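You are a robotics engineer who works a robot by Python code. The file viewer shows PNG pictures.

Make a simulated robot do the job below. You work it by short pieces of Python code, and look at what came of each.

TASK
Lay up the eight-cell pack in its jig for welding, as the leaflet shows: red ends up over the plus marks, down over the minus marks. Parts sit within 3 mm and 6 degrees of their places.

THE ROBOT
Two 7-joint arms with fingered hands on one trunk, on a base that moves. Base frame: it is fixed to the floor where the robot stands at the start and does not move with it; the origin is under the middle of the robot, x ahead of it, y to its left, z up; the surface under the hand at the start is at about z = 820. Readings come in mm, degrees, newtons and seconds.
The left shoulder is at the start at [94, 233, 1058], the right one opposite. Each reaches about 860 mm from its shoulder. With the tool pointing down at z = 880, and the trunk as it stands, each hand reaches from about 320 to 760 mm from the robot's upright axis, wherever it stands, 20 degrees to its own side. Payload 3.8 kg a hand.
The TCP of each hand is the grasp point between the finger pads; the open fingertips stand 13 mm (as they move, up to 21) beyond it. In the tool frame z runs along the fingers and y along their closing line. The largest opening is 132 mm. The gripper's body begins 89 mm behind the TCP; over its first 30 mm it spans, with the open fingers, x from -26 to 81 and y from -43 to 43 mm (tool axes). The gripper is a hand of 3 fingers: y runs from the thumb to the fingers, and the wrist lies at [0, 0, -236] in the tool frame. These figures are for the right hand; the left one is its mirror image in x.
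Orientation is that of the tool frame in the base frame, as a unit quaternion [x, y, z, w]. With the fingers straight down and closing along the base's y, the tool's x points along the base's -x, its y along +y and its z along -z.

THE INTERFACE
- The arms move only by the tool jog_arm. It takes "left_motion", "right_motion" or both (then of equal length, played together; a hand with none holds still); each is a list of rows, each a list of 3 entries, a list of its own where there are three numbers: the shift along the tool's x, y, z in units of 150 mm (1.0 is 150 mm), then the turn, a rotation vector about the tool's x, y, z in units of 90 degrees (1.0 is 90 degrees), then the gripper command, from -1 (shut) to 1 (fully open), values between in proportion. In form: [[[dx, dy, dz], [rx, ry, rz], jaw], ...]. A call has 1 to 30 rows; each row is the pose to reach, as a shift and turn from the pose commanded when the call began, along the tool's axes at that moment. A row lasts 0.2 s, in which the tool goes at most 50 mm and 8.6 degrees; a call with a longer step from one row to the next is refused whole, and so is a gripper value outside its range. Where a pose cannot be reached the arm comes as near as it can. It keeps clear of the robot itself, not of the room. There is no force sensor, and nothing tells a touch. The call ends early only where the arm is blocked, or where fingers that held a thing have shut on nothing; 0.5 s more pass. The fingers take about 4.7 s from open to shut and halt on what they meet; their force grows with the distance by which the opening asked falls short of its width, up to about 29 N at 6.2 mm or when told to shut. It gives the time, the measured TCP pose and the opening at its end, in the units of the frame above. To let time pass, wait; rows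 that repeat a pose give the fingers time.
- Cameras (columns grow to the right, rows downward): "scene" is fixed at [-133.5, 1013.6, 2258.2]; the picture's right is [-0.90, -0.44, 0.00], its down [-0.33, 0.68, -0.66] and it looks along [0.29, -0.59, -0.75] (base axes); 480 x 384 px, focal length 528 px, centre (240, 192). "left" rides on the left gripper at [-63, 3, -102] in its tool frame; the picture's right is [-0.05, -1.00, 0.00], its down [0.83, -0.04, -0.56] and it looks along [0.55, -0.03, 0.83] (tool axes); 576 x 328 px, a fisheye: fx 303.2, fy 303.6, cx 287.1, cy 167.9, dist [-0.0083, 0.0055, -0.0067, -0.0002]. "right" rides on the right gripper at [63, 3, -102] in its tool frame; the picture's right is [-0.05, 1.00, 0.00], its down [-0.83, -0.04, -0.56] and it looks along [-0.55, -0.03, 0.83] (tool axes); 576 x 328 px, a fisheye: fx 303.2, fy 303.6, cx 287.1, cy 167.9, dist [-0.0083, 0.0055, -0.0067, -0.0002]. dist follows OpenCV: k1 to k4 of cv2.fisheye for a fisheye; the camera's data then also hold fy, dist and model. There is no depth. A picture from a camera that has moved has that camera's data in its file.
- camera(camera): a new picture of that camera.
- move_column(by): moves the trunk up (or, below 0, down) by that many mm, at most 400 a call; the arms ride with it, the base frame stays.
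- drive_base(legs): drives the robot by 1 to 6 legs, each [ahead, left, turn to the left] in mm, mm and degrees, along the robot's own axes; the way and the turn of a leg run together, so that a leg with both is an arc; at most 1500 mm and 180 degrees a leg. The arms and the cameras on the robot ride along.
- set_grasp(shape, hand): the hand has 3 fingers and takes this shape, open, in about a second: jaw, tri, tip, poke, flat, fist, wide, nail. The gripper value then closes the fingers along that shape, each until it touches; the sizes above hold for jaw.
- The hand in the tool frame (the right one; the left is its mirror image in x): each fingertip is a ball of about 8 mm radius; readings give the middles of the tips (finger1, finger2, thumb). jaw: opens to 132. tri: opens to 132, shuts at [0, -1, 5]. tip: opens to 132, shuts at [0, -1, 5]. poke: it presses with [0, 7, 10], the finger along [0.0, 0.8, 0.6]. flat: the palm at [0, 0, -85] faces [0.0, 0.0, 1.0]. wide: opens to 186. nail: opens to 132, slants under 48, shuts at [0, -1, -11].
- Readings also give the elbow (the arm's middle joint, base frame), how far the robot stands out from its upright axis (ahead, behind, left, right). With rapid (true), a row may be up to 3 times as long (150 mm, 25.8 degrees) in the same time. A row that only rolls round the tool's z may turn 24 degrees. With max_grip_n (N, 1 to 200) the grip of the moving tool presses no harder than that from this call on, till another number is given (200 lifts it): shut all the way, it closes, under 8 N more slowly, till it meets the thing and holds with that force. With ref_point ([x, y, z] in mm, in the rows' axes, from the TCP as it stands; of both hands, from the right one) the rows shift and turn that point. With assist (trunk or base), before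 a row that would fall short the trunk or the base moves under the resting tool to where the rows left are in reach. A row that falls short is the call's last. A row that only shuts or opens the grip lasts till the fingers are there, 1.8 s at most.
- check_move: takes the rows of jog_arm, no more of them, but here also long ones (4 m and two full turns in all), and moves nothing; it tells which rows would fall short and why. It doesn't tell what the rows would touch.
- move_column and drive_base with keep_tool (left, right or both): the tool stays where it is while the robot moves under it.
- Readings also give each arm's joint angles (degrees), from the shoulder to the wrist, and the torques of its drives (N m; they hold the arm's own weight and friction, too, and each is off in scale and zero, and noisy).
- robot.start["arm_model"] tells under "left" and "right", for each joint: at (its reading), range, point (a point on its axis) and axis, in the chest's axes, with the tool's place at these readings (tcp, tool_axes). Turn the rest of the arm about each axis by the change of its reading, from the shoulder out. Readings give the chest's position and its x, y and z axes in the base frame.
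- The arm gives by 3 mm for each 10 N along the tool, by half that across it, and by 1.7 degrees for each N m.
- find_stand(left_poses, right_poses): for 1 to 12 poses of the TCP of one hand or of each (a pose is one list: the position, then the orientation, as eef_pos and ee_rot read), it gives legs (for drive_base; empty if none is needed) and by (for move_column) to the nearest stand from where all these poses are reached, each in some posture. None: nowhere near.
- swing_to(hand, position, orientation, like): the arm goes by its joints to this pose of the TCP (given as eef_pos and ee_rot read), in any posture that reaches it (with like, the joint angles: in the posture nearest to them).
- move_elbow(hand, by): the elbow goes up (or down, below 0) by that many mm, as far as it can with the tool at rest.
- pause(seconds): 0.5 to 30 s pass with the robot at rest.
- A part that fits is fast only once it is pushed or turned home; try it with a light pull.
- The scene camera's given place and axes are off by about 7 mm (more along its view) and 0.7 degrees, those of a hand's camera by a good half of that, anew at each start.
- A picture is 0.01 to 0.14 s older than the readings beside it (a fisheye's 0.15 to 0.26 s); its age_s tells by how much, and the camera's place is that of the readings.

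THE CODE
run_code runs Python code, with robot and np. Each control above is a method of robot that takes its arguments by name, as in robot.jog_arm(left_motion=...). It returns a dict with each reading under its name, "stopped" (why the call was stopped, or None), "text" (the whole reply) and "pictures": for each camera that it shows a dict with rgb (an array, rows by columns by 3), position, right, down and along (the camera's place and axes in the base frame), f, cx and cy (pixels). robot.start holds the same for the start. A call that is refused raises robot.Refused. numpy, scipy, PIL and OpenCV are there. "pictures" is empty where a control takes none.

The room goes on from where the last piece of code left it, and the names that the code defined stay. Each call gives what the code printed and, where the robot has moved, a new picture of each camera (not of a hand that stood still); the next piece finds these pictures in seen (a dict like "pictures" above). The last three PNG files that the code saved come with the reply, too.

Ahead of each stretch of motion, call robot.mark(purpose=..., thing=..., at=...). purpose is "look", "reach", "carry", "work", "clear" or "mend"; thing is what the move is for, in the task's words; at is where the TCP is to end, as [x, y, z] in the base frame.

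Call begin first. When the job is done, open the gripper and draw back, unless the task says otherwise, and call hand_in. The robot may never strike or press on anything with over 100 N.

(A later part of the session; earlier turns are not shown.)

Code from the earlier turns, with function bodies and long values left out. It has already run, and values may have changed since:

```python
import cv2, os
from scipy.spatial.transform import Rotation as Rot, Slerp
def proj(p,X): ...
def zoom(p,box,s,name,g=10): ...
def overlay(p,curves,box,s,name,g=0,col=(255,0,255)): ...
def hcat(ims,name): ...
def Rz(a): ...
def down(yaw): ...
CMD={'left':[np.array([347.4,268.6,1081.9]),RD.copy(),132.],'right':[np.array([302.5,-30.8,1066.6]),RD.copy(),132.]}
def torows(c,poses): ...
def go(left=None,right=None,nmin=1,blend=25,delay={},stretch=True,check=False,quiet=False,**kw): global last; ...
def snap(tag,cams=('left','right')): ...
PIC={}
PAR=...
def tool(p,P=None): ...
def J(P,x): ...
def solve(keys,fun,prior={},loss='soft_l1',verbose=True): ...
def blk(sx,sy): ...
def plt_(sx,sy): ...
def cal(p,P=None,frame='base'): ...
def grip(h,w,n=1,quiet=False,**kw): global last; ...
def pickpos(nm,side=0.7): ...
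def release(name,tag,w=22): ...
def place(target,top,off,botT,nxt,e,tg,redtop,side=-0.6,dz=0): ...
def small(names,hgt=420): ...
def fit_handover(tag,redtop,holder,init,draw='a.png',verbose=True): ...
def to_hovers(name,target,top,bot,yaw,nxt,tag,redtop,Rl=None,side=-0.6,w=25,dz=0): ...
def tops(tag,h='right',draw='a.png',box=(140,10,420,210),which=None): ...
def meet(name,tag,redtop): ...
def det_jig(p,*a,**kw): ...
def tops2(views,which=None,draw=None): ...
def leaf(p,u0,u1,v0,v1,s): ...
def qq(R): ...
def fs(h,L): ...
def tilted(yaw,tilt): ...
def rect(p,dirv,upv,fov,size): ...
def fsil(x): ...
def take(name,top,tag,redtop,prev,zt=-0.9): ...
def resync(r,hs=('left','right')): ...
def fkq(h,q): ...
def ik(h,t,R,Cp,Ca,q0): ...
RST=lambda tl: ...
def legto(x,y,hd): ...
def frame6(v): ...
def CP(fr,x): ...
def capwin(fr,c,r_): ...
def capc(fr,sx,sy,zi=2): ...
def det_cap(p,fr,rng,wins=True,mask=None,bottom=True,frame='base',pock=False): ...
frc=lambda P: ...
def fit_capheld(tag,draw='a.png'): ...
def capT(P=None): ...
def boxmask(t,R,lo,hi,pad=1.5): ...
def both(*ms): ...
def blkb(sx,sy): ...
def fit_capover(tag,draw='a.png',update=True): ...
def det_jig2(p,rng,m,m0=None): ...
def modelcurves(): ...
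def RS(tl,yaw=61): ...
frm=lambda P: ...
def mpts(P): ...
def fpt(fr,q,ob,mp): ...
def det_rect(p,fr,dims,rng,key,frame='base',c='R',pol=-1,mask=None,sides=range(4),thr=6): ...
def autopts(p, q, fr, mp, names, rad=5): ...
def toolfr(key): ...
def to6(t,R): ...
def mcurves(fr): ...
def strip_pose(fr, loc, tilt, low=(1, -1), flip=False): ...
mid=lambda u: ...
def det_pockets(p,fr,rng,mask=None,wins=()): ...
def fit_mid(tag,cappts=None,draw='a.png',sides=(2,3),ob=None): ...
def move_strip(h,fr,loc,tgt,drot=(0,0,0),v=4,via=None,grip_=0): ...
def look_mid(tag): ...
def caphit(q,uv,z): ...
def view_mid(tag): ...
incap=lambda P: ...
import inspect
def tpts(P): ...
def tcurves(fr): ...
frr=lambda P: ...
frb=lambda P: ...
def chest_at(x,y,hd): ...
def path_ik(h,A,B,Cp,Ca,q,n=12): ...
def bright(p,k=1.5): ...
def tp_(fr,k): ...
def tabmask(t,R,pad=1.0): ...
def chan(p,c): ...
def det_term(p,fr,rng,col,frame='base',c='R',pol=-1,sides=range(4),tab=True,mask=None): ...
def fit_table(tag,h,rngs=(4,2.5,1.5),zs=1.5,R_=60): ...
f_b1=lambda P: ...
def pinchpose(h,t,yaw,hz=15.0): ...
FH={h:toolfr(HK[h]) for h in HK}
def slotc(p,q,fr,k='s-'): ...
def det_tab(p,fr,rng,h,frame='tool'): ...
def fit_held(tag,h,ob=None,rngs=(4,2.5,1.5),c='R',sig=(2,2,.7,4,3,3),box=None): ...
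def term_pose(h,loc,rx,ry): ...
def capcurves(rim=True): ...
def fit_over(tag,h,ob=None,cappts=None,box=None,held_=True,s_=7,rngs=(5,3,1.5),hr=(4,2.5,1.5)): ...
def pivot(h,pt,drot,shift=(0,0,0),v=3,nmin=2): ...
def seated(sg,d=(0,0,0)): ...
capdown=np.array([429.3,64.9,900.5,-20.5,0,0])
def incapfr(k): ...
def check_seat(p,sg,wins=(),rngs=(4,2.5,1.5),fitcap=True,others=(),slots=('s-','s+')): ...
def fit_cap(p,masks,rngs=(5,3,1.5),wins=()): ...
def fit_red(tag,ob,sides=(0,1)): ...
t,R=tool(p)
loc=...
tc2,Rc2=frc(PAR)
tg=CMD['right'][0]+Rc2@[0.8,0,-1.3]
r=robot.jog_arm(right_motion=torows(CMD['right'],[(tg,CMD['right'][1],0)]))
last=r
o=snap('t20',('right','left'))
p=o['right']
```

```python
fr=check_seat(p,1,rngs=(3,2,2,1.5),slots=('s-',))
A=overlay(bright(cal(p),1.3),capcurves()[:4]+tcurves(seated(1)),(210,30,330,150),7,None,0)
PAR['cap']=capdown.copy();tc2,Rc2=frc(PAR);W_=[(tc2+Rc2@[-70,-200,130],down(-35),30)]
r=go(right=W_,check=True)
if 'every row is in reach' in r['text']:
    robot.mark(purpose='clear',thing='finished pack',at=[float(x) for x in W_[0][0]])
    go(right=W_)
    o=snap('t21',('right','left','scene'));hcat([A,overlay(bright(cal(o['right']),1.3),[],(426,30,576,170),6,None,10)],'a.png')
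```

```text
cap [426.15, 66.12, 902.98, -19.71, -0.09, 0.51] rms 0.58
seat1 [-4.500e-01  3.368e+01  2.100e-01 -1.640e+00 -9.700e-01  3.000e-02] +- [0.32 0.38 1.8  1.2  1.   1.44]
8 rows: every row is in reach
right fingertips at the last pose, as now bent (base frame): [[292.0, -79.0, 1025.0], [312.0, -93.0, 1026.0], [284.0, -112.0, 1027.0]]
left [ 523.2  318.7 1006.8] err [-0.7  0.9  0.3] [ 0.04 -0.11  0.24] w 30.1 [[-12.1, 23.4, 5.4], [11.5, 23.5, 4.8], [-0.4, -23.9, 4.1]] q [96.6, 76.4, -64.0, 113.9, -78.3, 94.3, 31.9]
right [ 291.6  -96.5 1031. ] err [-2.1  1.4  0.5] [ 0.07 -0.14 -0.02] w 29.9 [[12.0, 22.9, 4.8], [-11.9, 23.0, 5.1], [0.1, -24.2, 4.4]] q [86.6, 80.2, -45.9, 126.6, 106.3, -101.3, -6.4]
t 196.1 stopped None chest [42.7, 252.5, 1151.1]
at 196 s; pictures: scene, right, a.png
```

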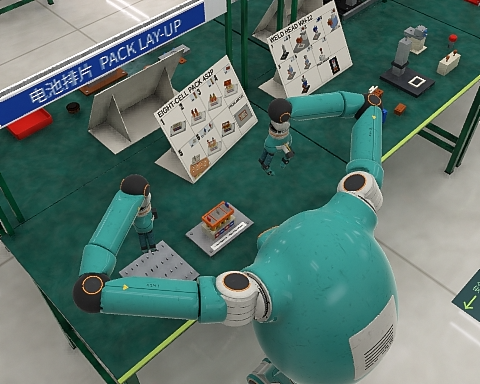

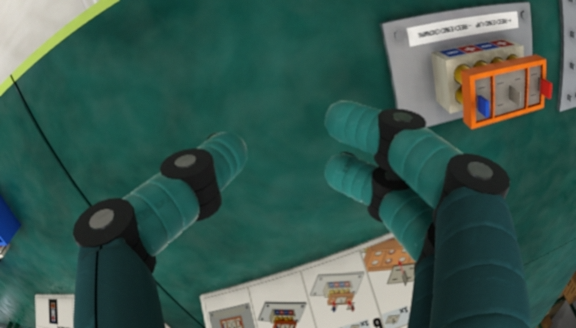

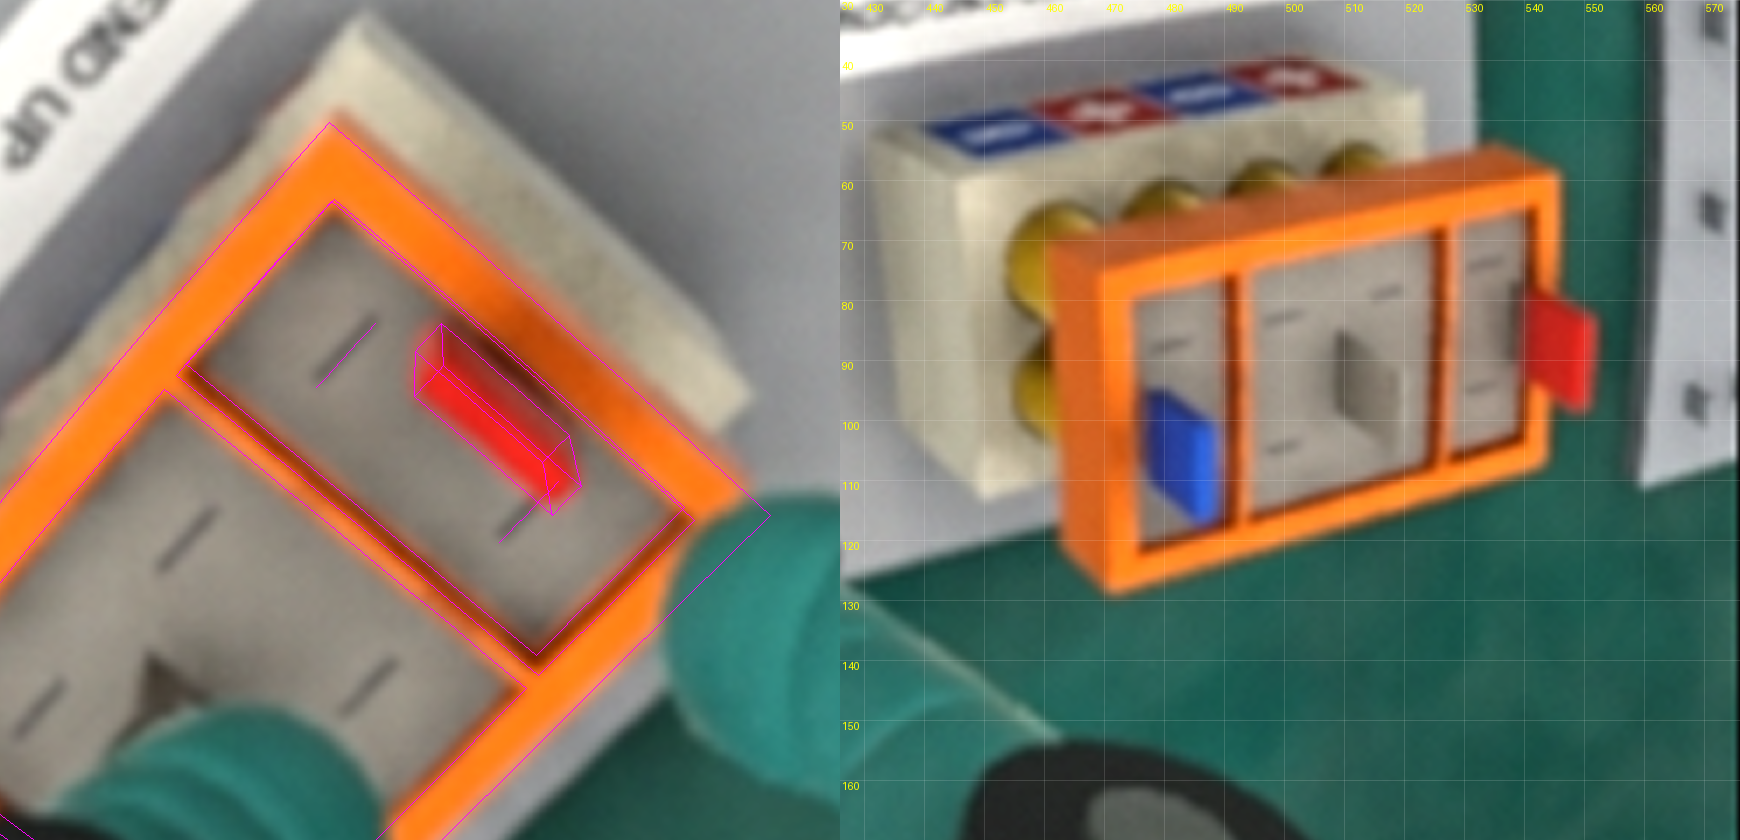

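```python
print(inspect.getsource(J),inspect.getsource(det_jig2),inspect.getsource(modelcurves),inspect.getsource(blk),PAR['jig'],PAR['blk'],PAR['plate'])
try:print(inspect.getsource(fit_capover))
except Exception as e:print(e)
I=[]
for h,box in(('right',(375,0,576,150)),('left',(290,170,450,320))):
    q=bright(cal(o[h]),1.3);C=[]
    for f in(blk,plt_):
        c=[f(*s_)(PAR) for s_ in((1,1),(1,-1),(-1,-1),(-1,1),(1,1))];C.append(np.concatenate([np.linspace(c[i],c[i+1],10) for i in range(4)]))
    I.append(overlay(q,C+capcurves()[:4],box,5.3,None,10))
hcat(I,'a.png')
```

```text
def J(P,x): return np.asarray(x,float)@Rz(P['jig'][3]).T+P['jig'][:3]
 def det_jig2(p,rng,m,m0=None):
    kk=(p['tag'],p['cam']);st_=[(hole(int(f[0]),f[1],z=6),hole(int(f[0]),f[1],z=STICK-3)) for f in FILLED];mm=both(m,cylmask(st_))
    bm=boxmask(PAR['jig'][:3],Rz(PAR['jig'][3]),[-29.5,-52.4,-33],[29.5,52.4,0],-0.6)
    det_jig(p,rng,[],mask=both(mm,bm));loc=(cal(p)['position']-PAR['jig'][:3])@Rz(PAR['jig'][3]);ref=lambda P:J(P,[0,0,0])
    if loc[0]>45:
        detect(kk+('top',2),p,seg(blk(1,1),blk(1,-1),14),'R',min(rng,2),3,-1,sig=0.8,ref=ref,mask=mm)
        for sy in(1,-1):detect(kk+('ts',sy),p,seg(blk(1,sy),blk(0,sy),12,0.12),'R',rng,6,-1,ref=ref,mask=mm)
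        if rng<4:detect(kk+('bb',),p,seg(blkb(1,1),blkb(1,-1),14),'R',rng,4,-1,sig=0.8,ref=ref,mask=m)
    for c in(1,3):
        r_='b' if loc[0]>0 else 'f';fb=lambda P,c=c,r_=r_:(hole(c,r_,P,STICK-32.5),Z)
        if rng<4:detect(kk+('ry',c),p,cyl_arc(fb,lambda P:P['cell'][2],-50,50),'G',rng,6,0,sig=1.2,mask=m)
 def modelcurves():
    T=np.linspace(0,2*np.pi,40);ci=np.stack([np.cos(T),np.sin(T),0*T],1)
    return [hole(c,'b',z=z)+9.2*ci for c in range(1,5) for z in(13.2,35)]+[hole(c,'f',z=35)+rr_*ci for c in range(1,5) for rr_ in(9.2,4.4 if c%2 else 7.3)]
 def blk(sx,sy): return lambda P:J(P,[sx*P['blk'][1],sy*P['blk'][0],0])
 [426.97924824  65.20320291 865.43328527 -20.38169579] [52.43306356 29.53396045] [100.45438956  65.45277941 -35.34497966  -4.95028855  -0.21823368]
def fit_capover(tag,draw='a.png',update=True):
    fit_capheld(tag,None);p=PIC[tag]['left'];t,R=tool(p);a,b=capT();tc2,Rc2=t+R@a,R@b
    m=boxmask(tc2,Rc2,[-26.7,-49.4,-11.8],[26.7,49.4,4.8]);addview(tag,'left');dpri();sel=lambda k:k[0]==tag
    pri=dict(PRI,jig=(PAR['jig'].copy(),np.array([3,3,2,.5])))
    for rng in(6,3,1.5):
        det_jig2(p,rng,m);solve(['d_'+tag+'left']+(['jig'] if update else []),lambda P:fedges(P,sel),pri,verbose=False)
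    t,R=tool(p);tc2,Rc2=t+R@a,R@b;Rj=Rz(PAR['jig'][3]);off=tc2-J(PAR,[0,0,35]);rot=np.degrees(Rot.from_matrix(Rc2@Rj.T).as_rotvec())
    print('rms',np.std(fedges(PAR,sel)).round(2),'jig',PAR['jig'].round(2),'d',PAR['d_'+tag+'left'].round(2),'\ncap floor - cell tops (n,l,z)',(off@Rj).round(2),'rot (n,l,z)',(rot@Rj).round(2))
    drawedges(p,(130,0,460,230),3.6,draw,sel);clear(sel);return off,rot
at 196 s; pictures: a.png
```

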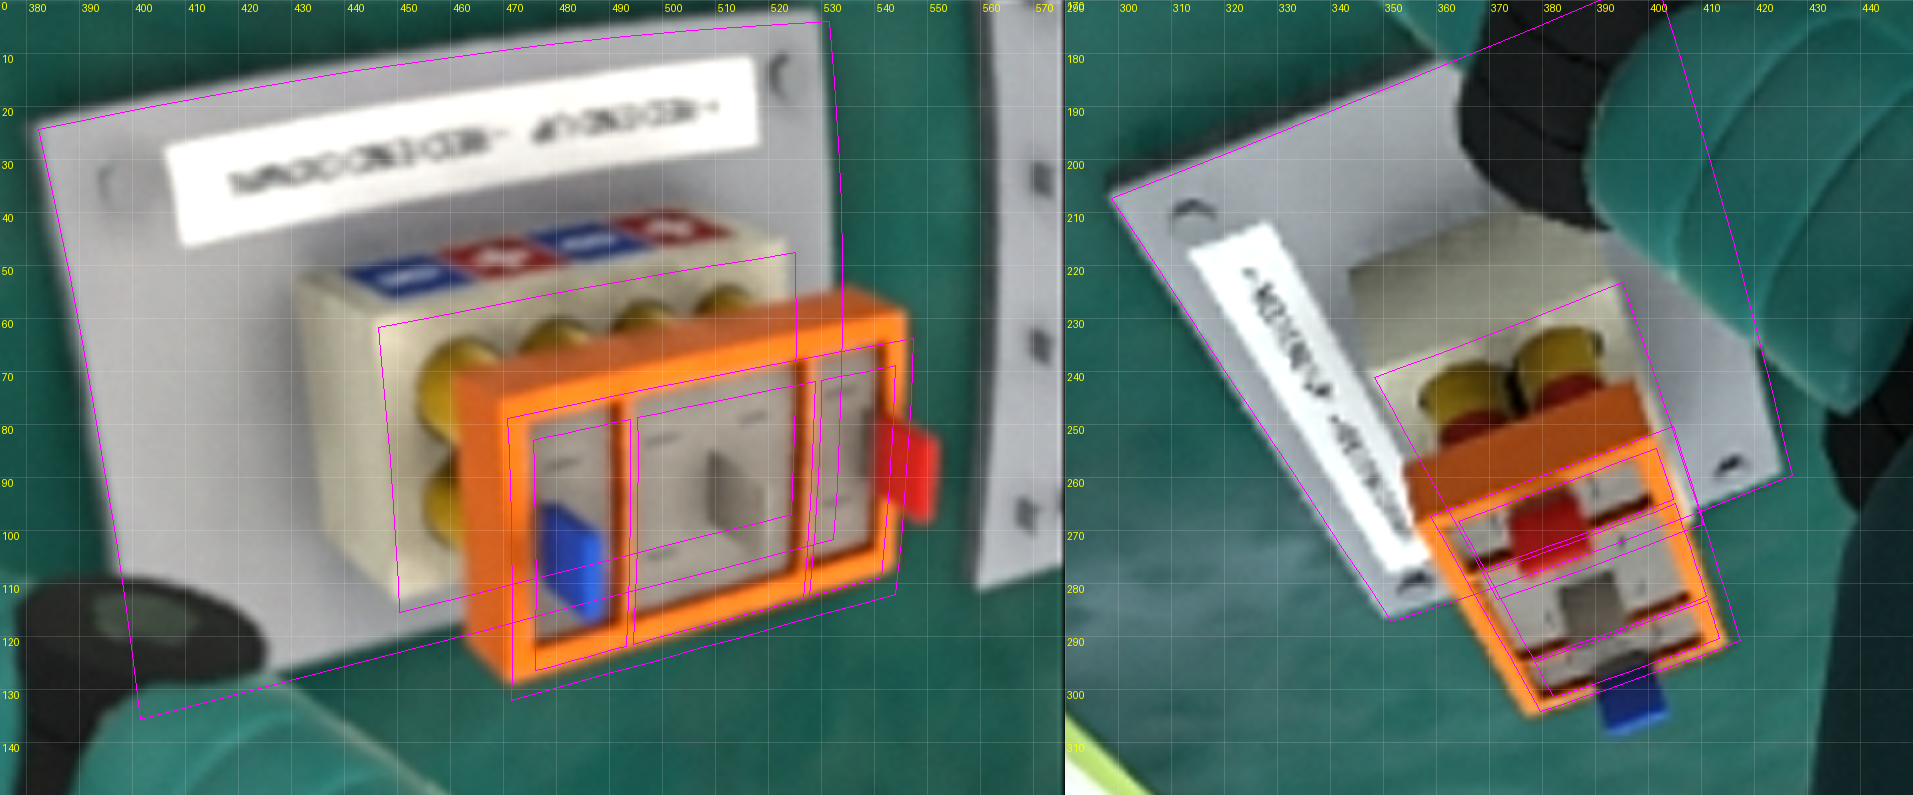

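```python
JO={'right':[(plt_(-1,-1),(381.8,23.2)),(plt_(-1,1),(529.9,1.5)),(blk(-1,-1),(445.8,59.6)),(blk(-1,1),(523.3,45.1)),(blk(1,-1),(449.7,113.2)),(capc(frc,-1,-1),(469.3,75.3)),(capc(frc,-1,1),(546.1,58.7)),(capc(frc,1,1),(543.9,107.5)),(capc(frc,1,-1),(470.5,129.4))],
'left':[(plt_(-1,1),(298.1,207.4)),(plt_(-1,-1),(350.6,287)),(plt_(1,-1),(425.8,259.4)),(blk(-1,1),(346.8,240.4)),(blk(1,1),(393.6,223)),(capc(frc,-1,1),(356.2,268.9)),(capc(frc,1,1),(401.3,252.1)),(capc(frc,1,-1),(415.3,291.9)),(capc(frc,-1,-1),(377.4,305.7))]}
ks=['d_t21left','d_t21right']
for k in ks:PAR[k]=np.zeros(6)
s=solve(ks+['cap'],lambda P:np.concatenate([(proj(cal(o[h],P),f(P))-uv)/.5 for h in JO for f,uv in JO[h]]),{k:(np.zeros(6),np.array([4,4,4,.6,.6,.6])) for k in ks})
tc2,Rc2=frc(PAR);Rj=Rz(PAR['jig'][3]);print('rms',np.std(s.fun).round(2),'cap floor - cell tops',((tc2-J(PAR,[0,0,35]))@Rj).round(2),'rot',np.degrees(Rot.from_matrix(Rj.T@Rc2).as_rotvec()).round(2))
hcat([overlay(bright(cal(o[h]),1.3),capcurves()[:1]+tcurves(seated(1))[1:]+tcurves(seated(-1))[1:]+mcurves(incap)[1:],box,8,None,0) for h,box in(('right',(440,40,560,140)),('left',(335,215,435,315)))],'a.png')
hcat([zoom(PIC['s0']['scene'],(0,0,480,384),2,None,0),zoom(o['scene'],(0,0,480,384),2,None,0)],'b.png')
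```

```text
d_t21left [ 0.98  0.43  2.97  0.05 -0.19  0.1 ] +- [1.27 1.14 1.8  0.24 0.3  0.18]
d_t21right [ 0.29 -0.77  1.66  0.18 -0.08 -0.4 ] +- [1.41 1.05 1.78 0.3  0.39 0.19]
cap [ 4.2673e+02  6.4300e+01  9.0206e+02 -2.0000e+01 -1.3000e-01  4.0000e-02] +- [0.44 0.48 0.5  0.27 0.41 0.63]
rms 0.45 cap floor - cell tops [ 0.08 -0.93  1.63] rot [-0.14 -0.01  0.38]
at 196 s; pictures: a.png, b.png
```

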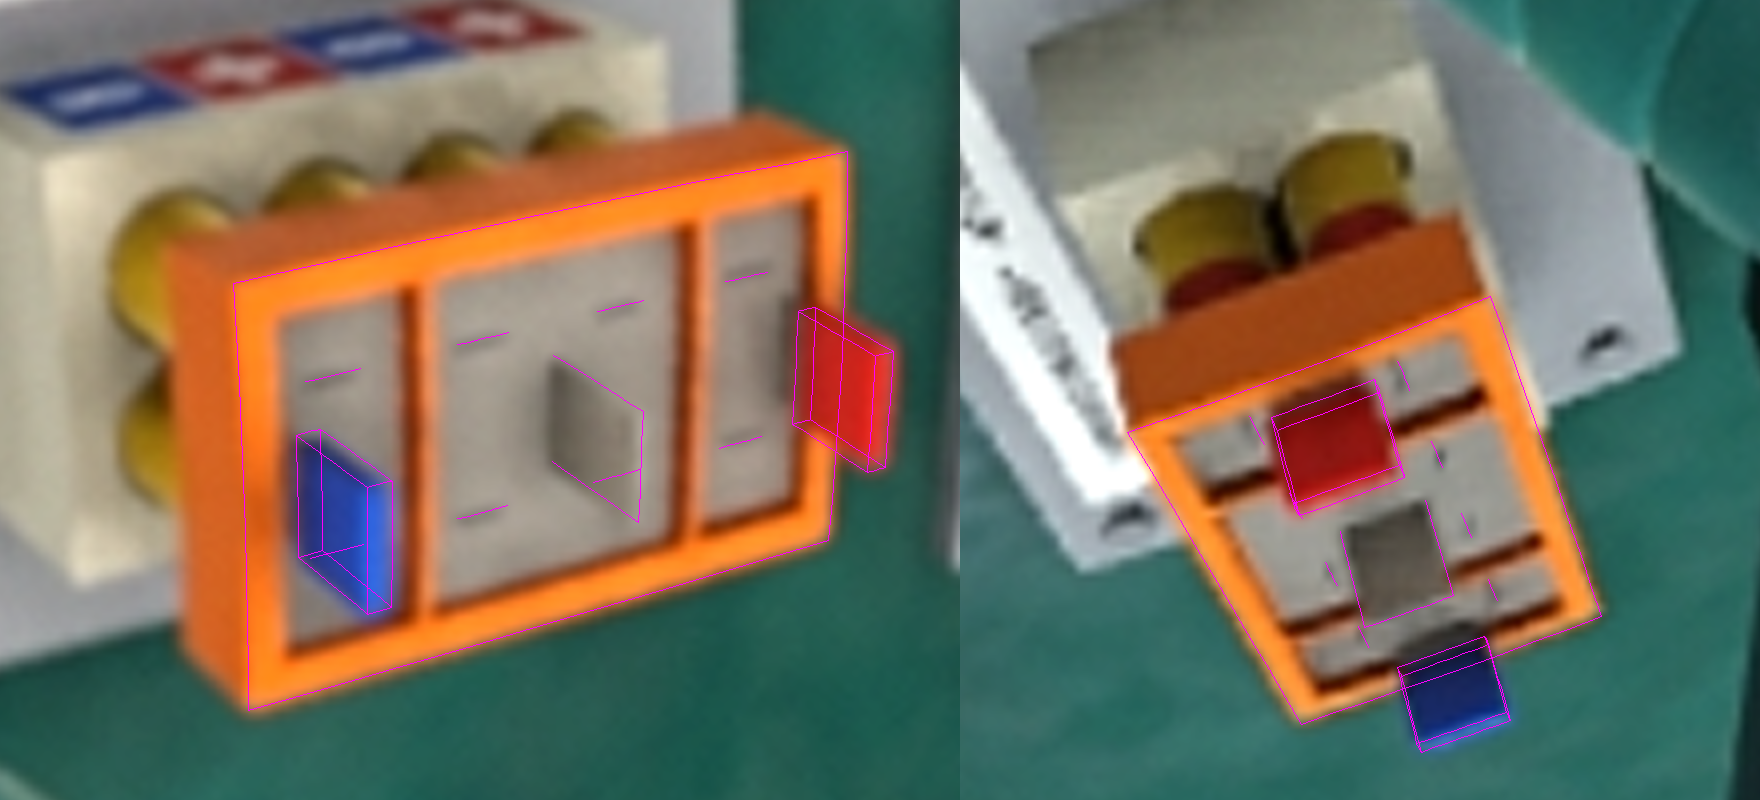

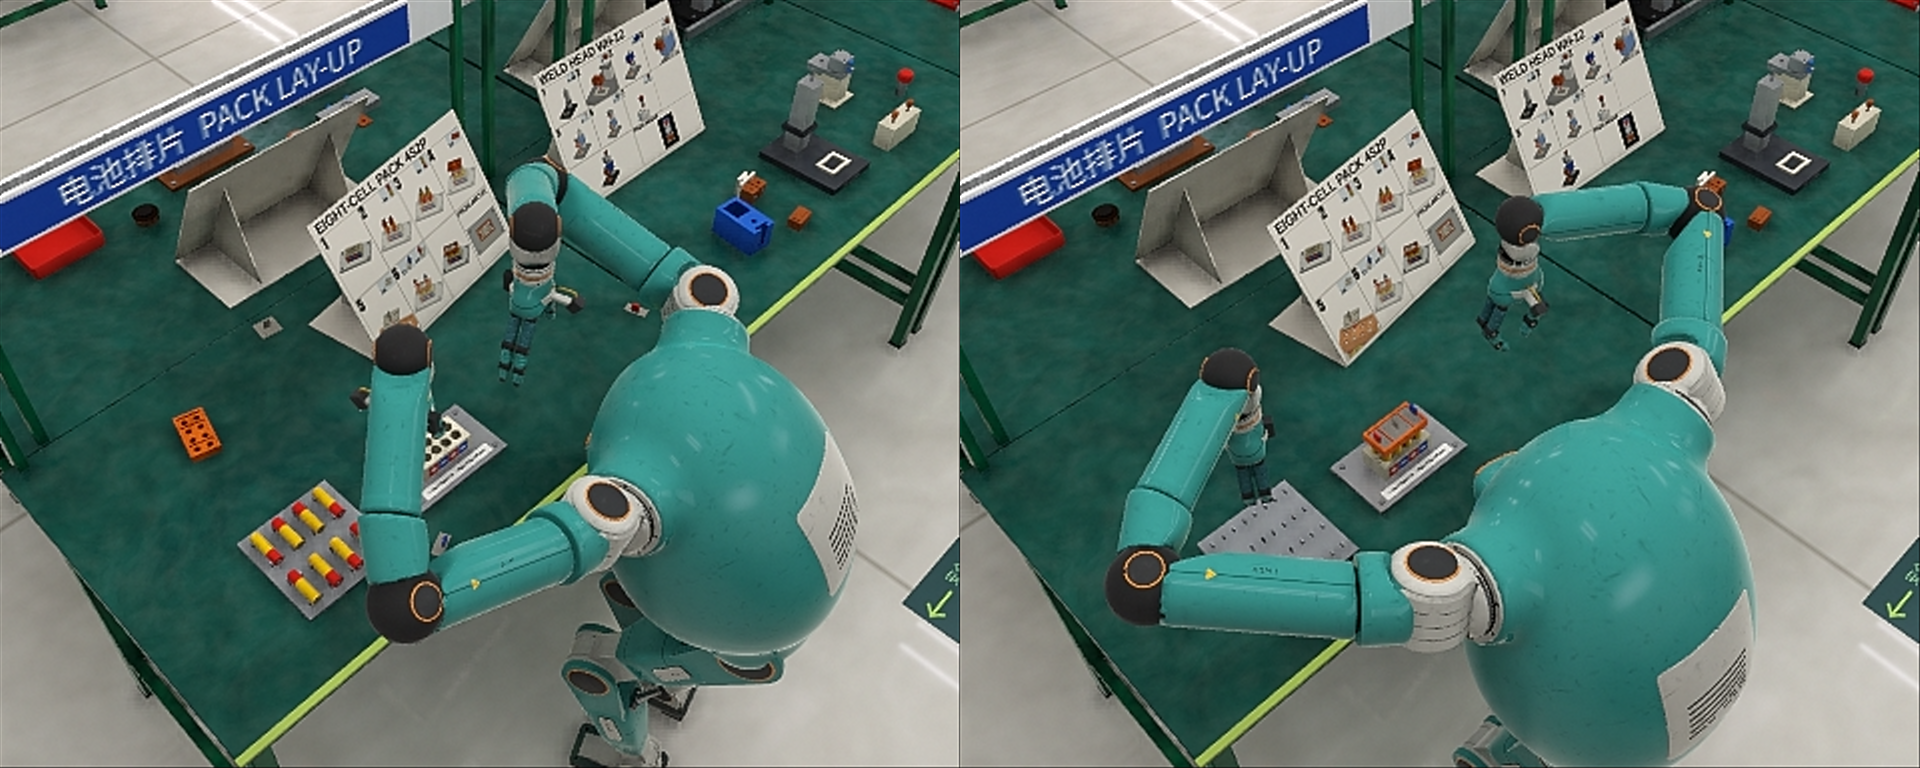

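Request:
hand_in()

```text
Handed in.
```

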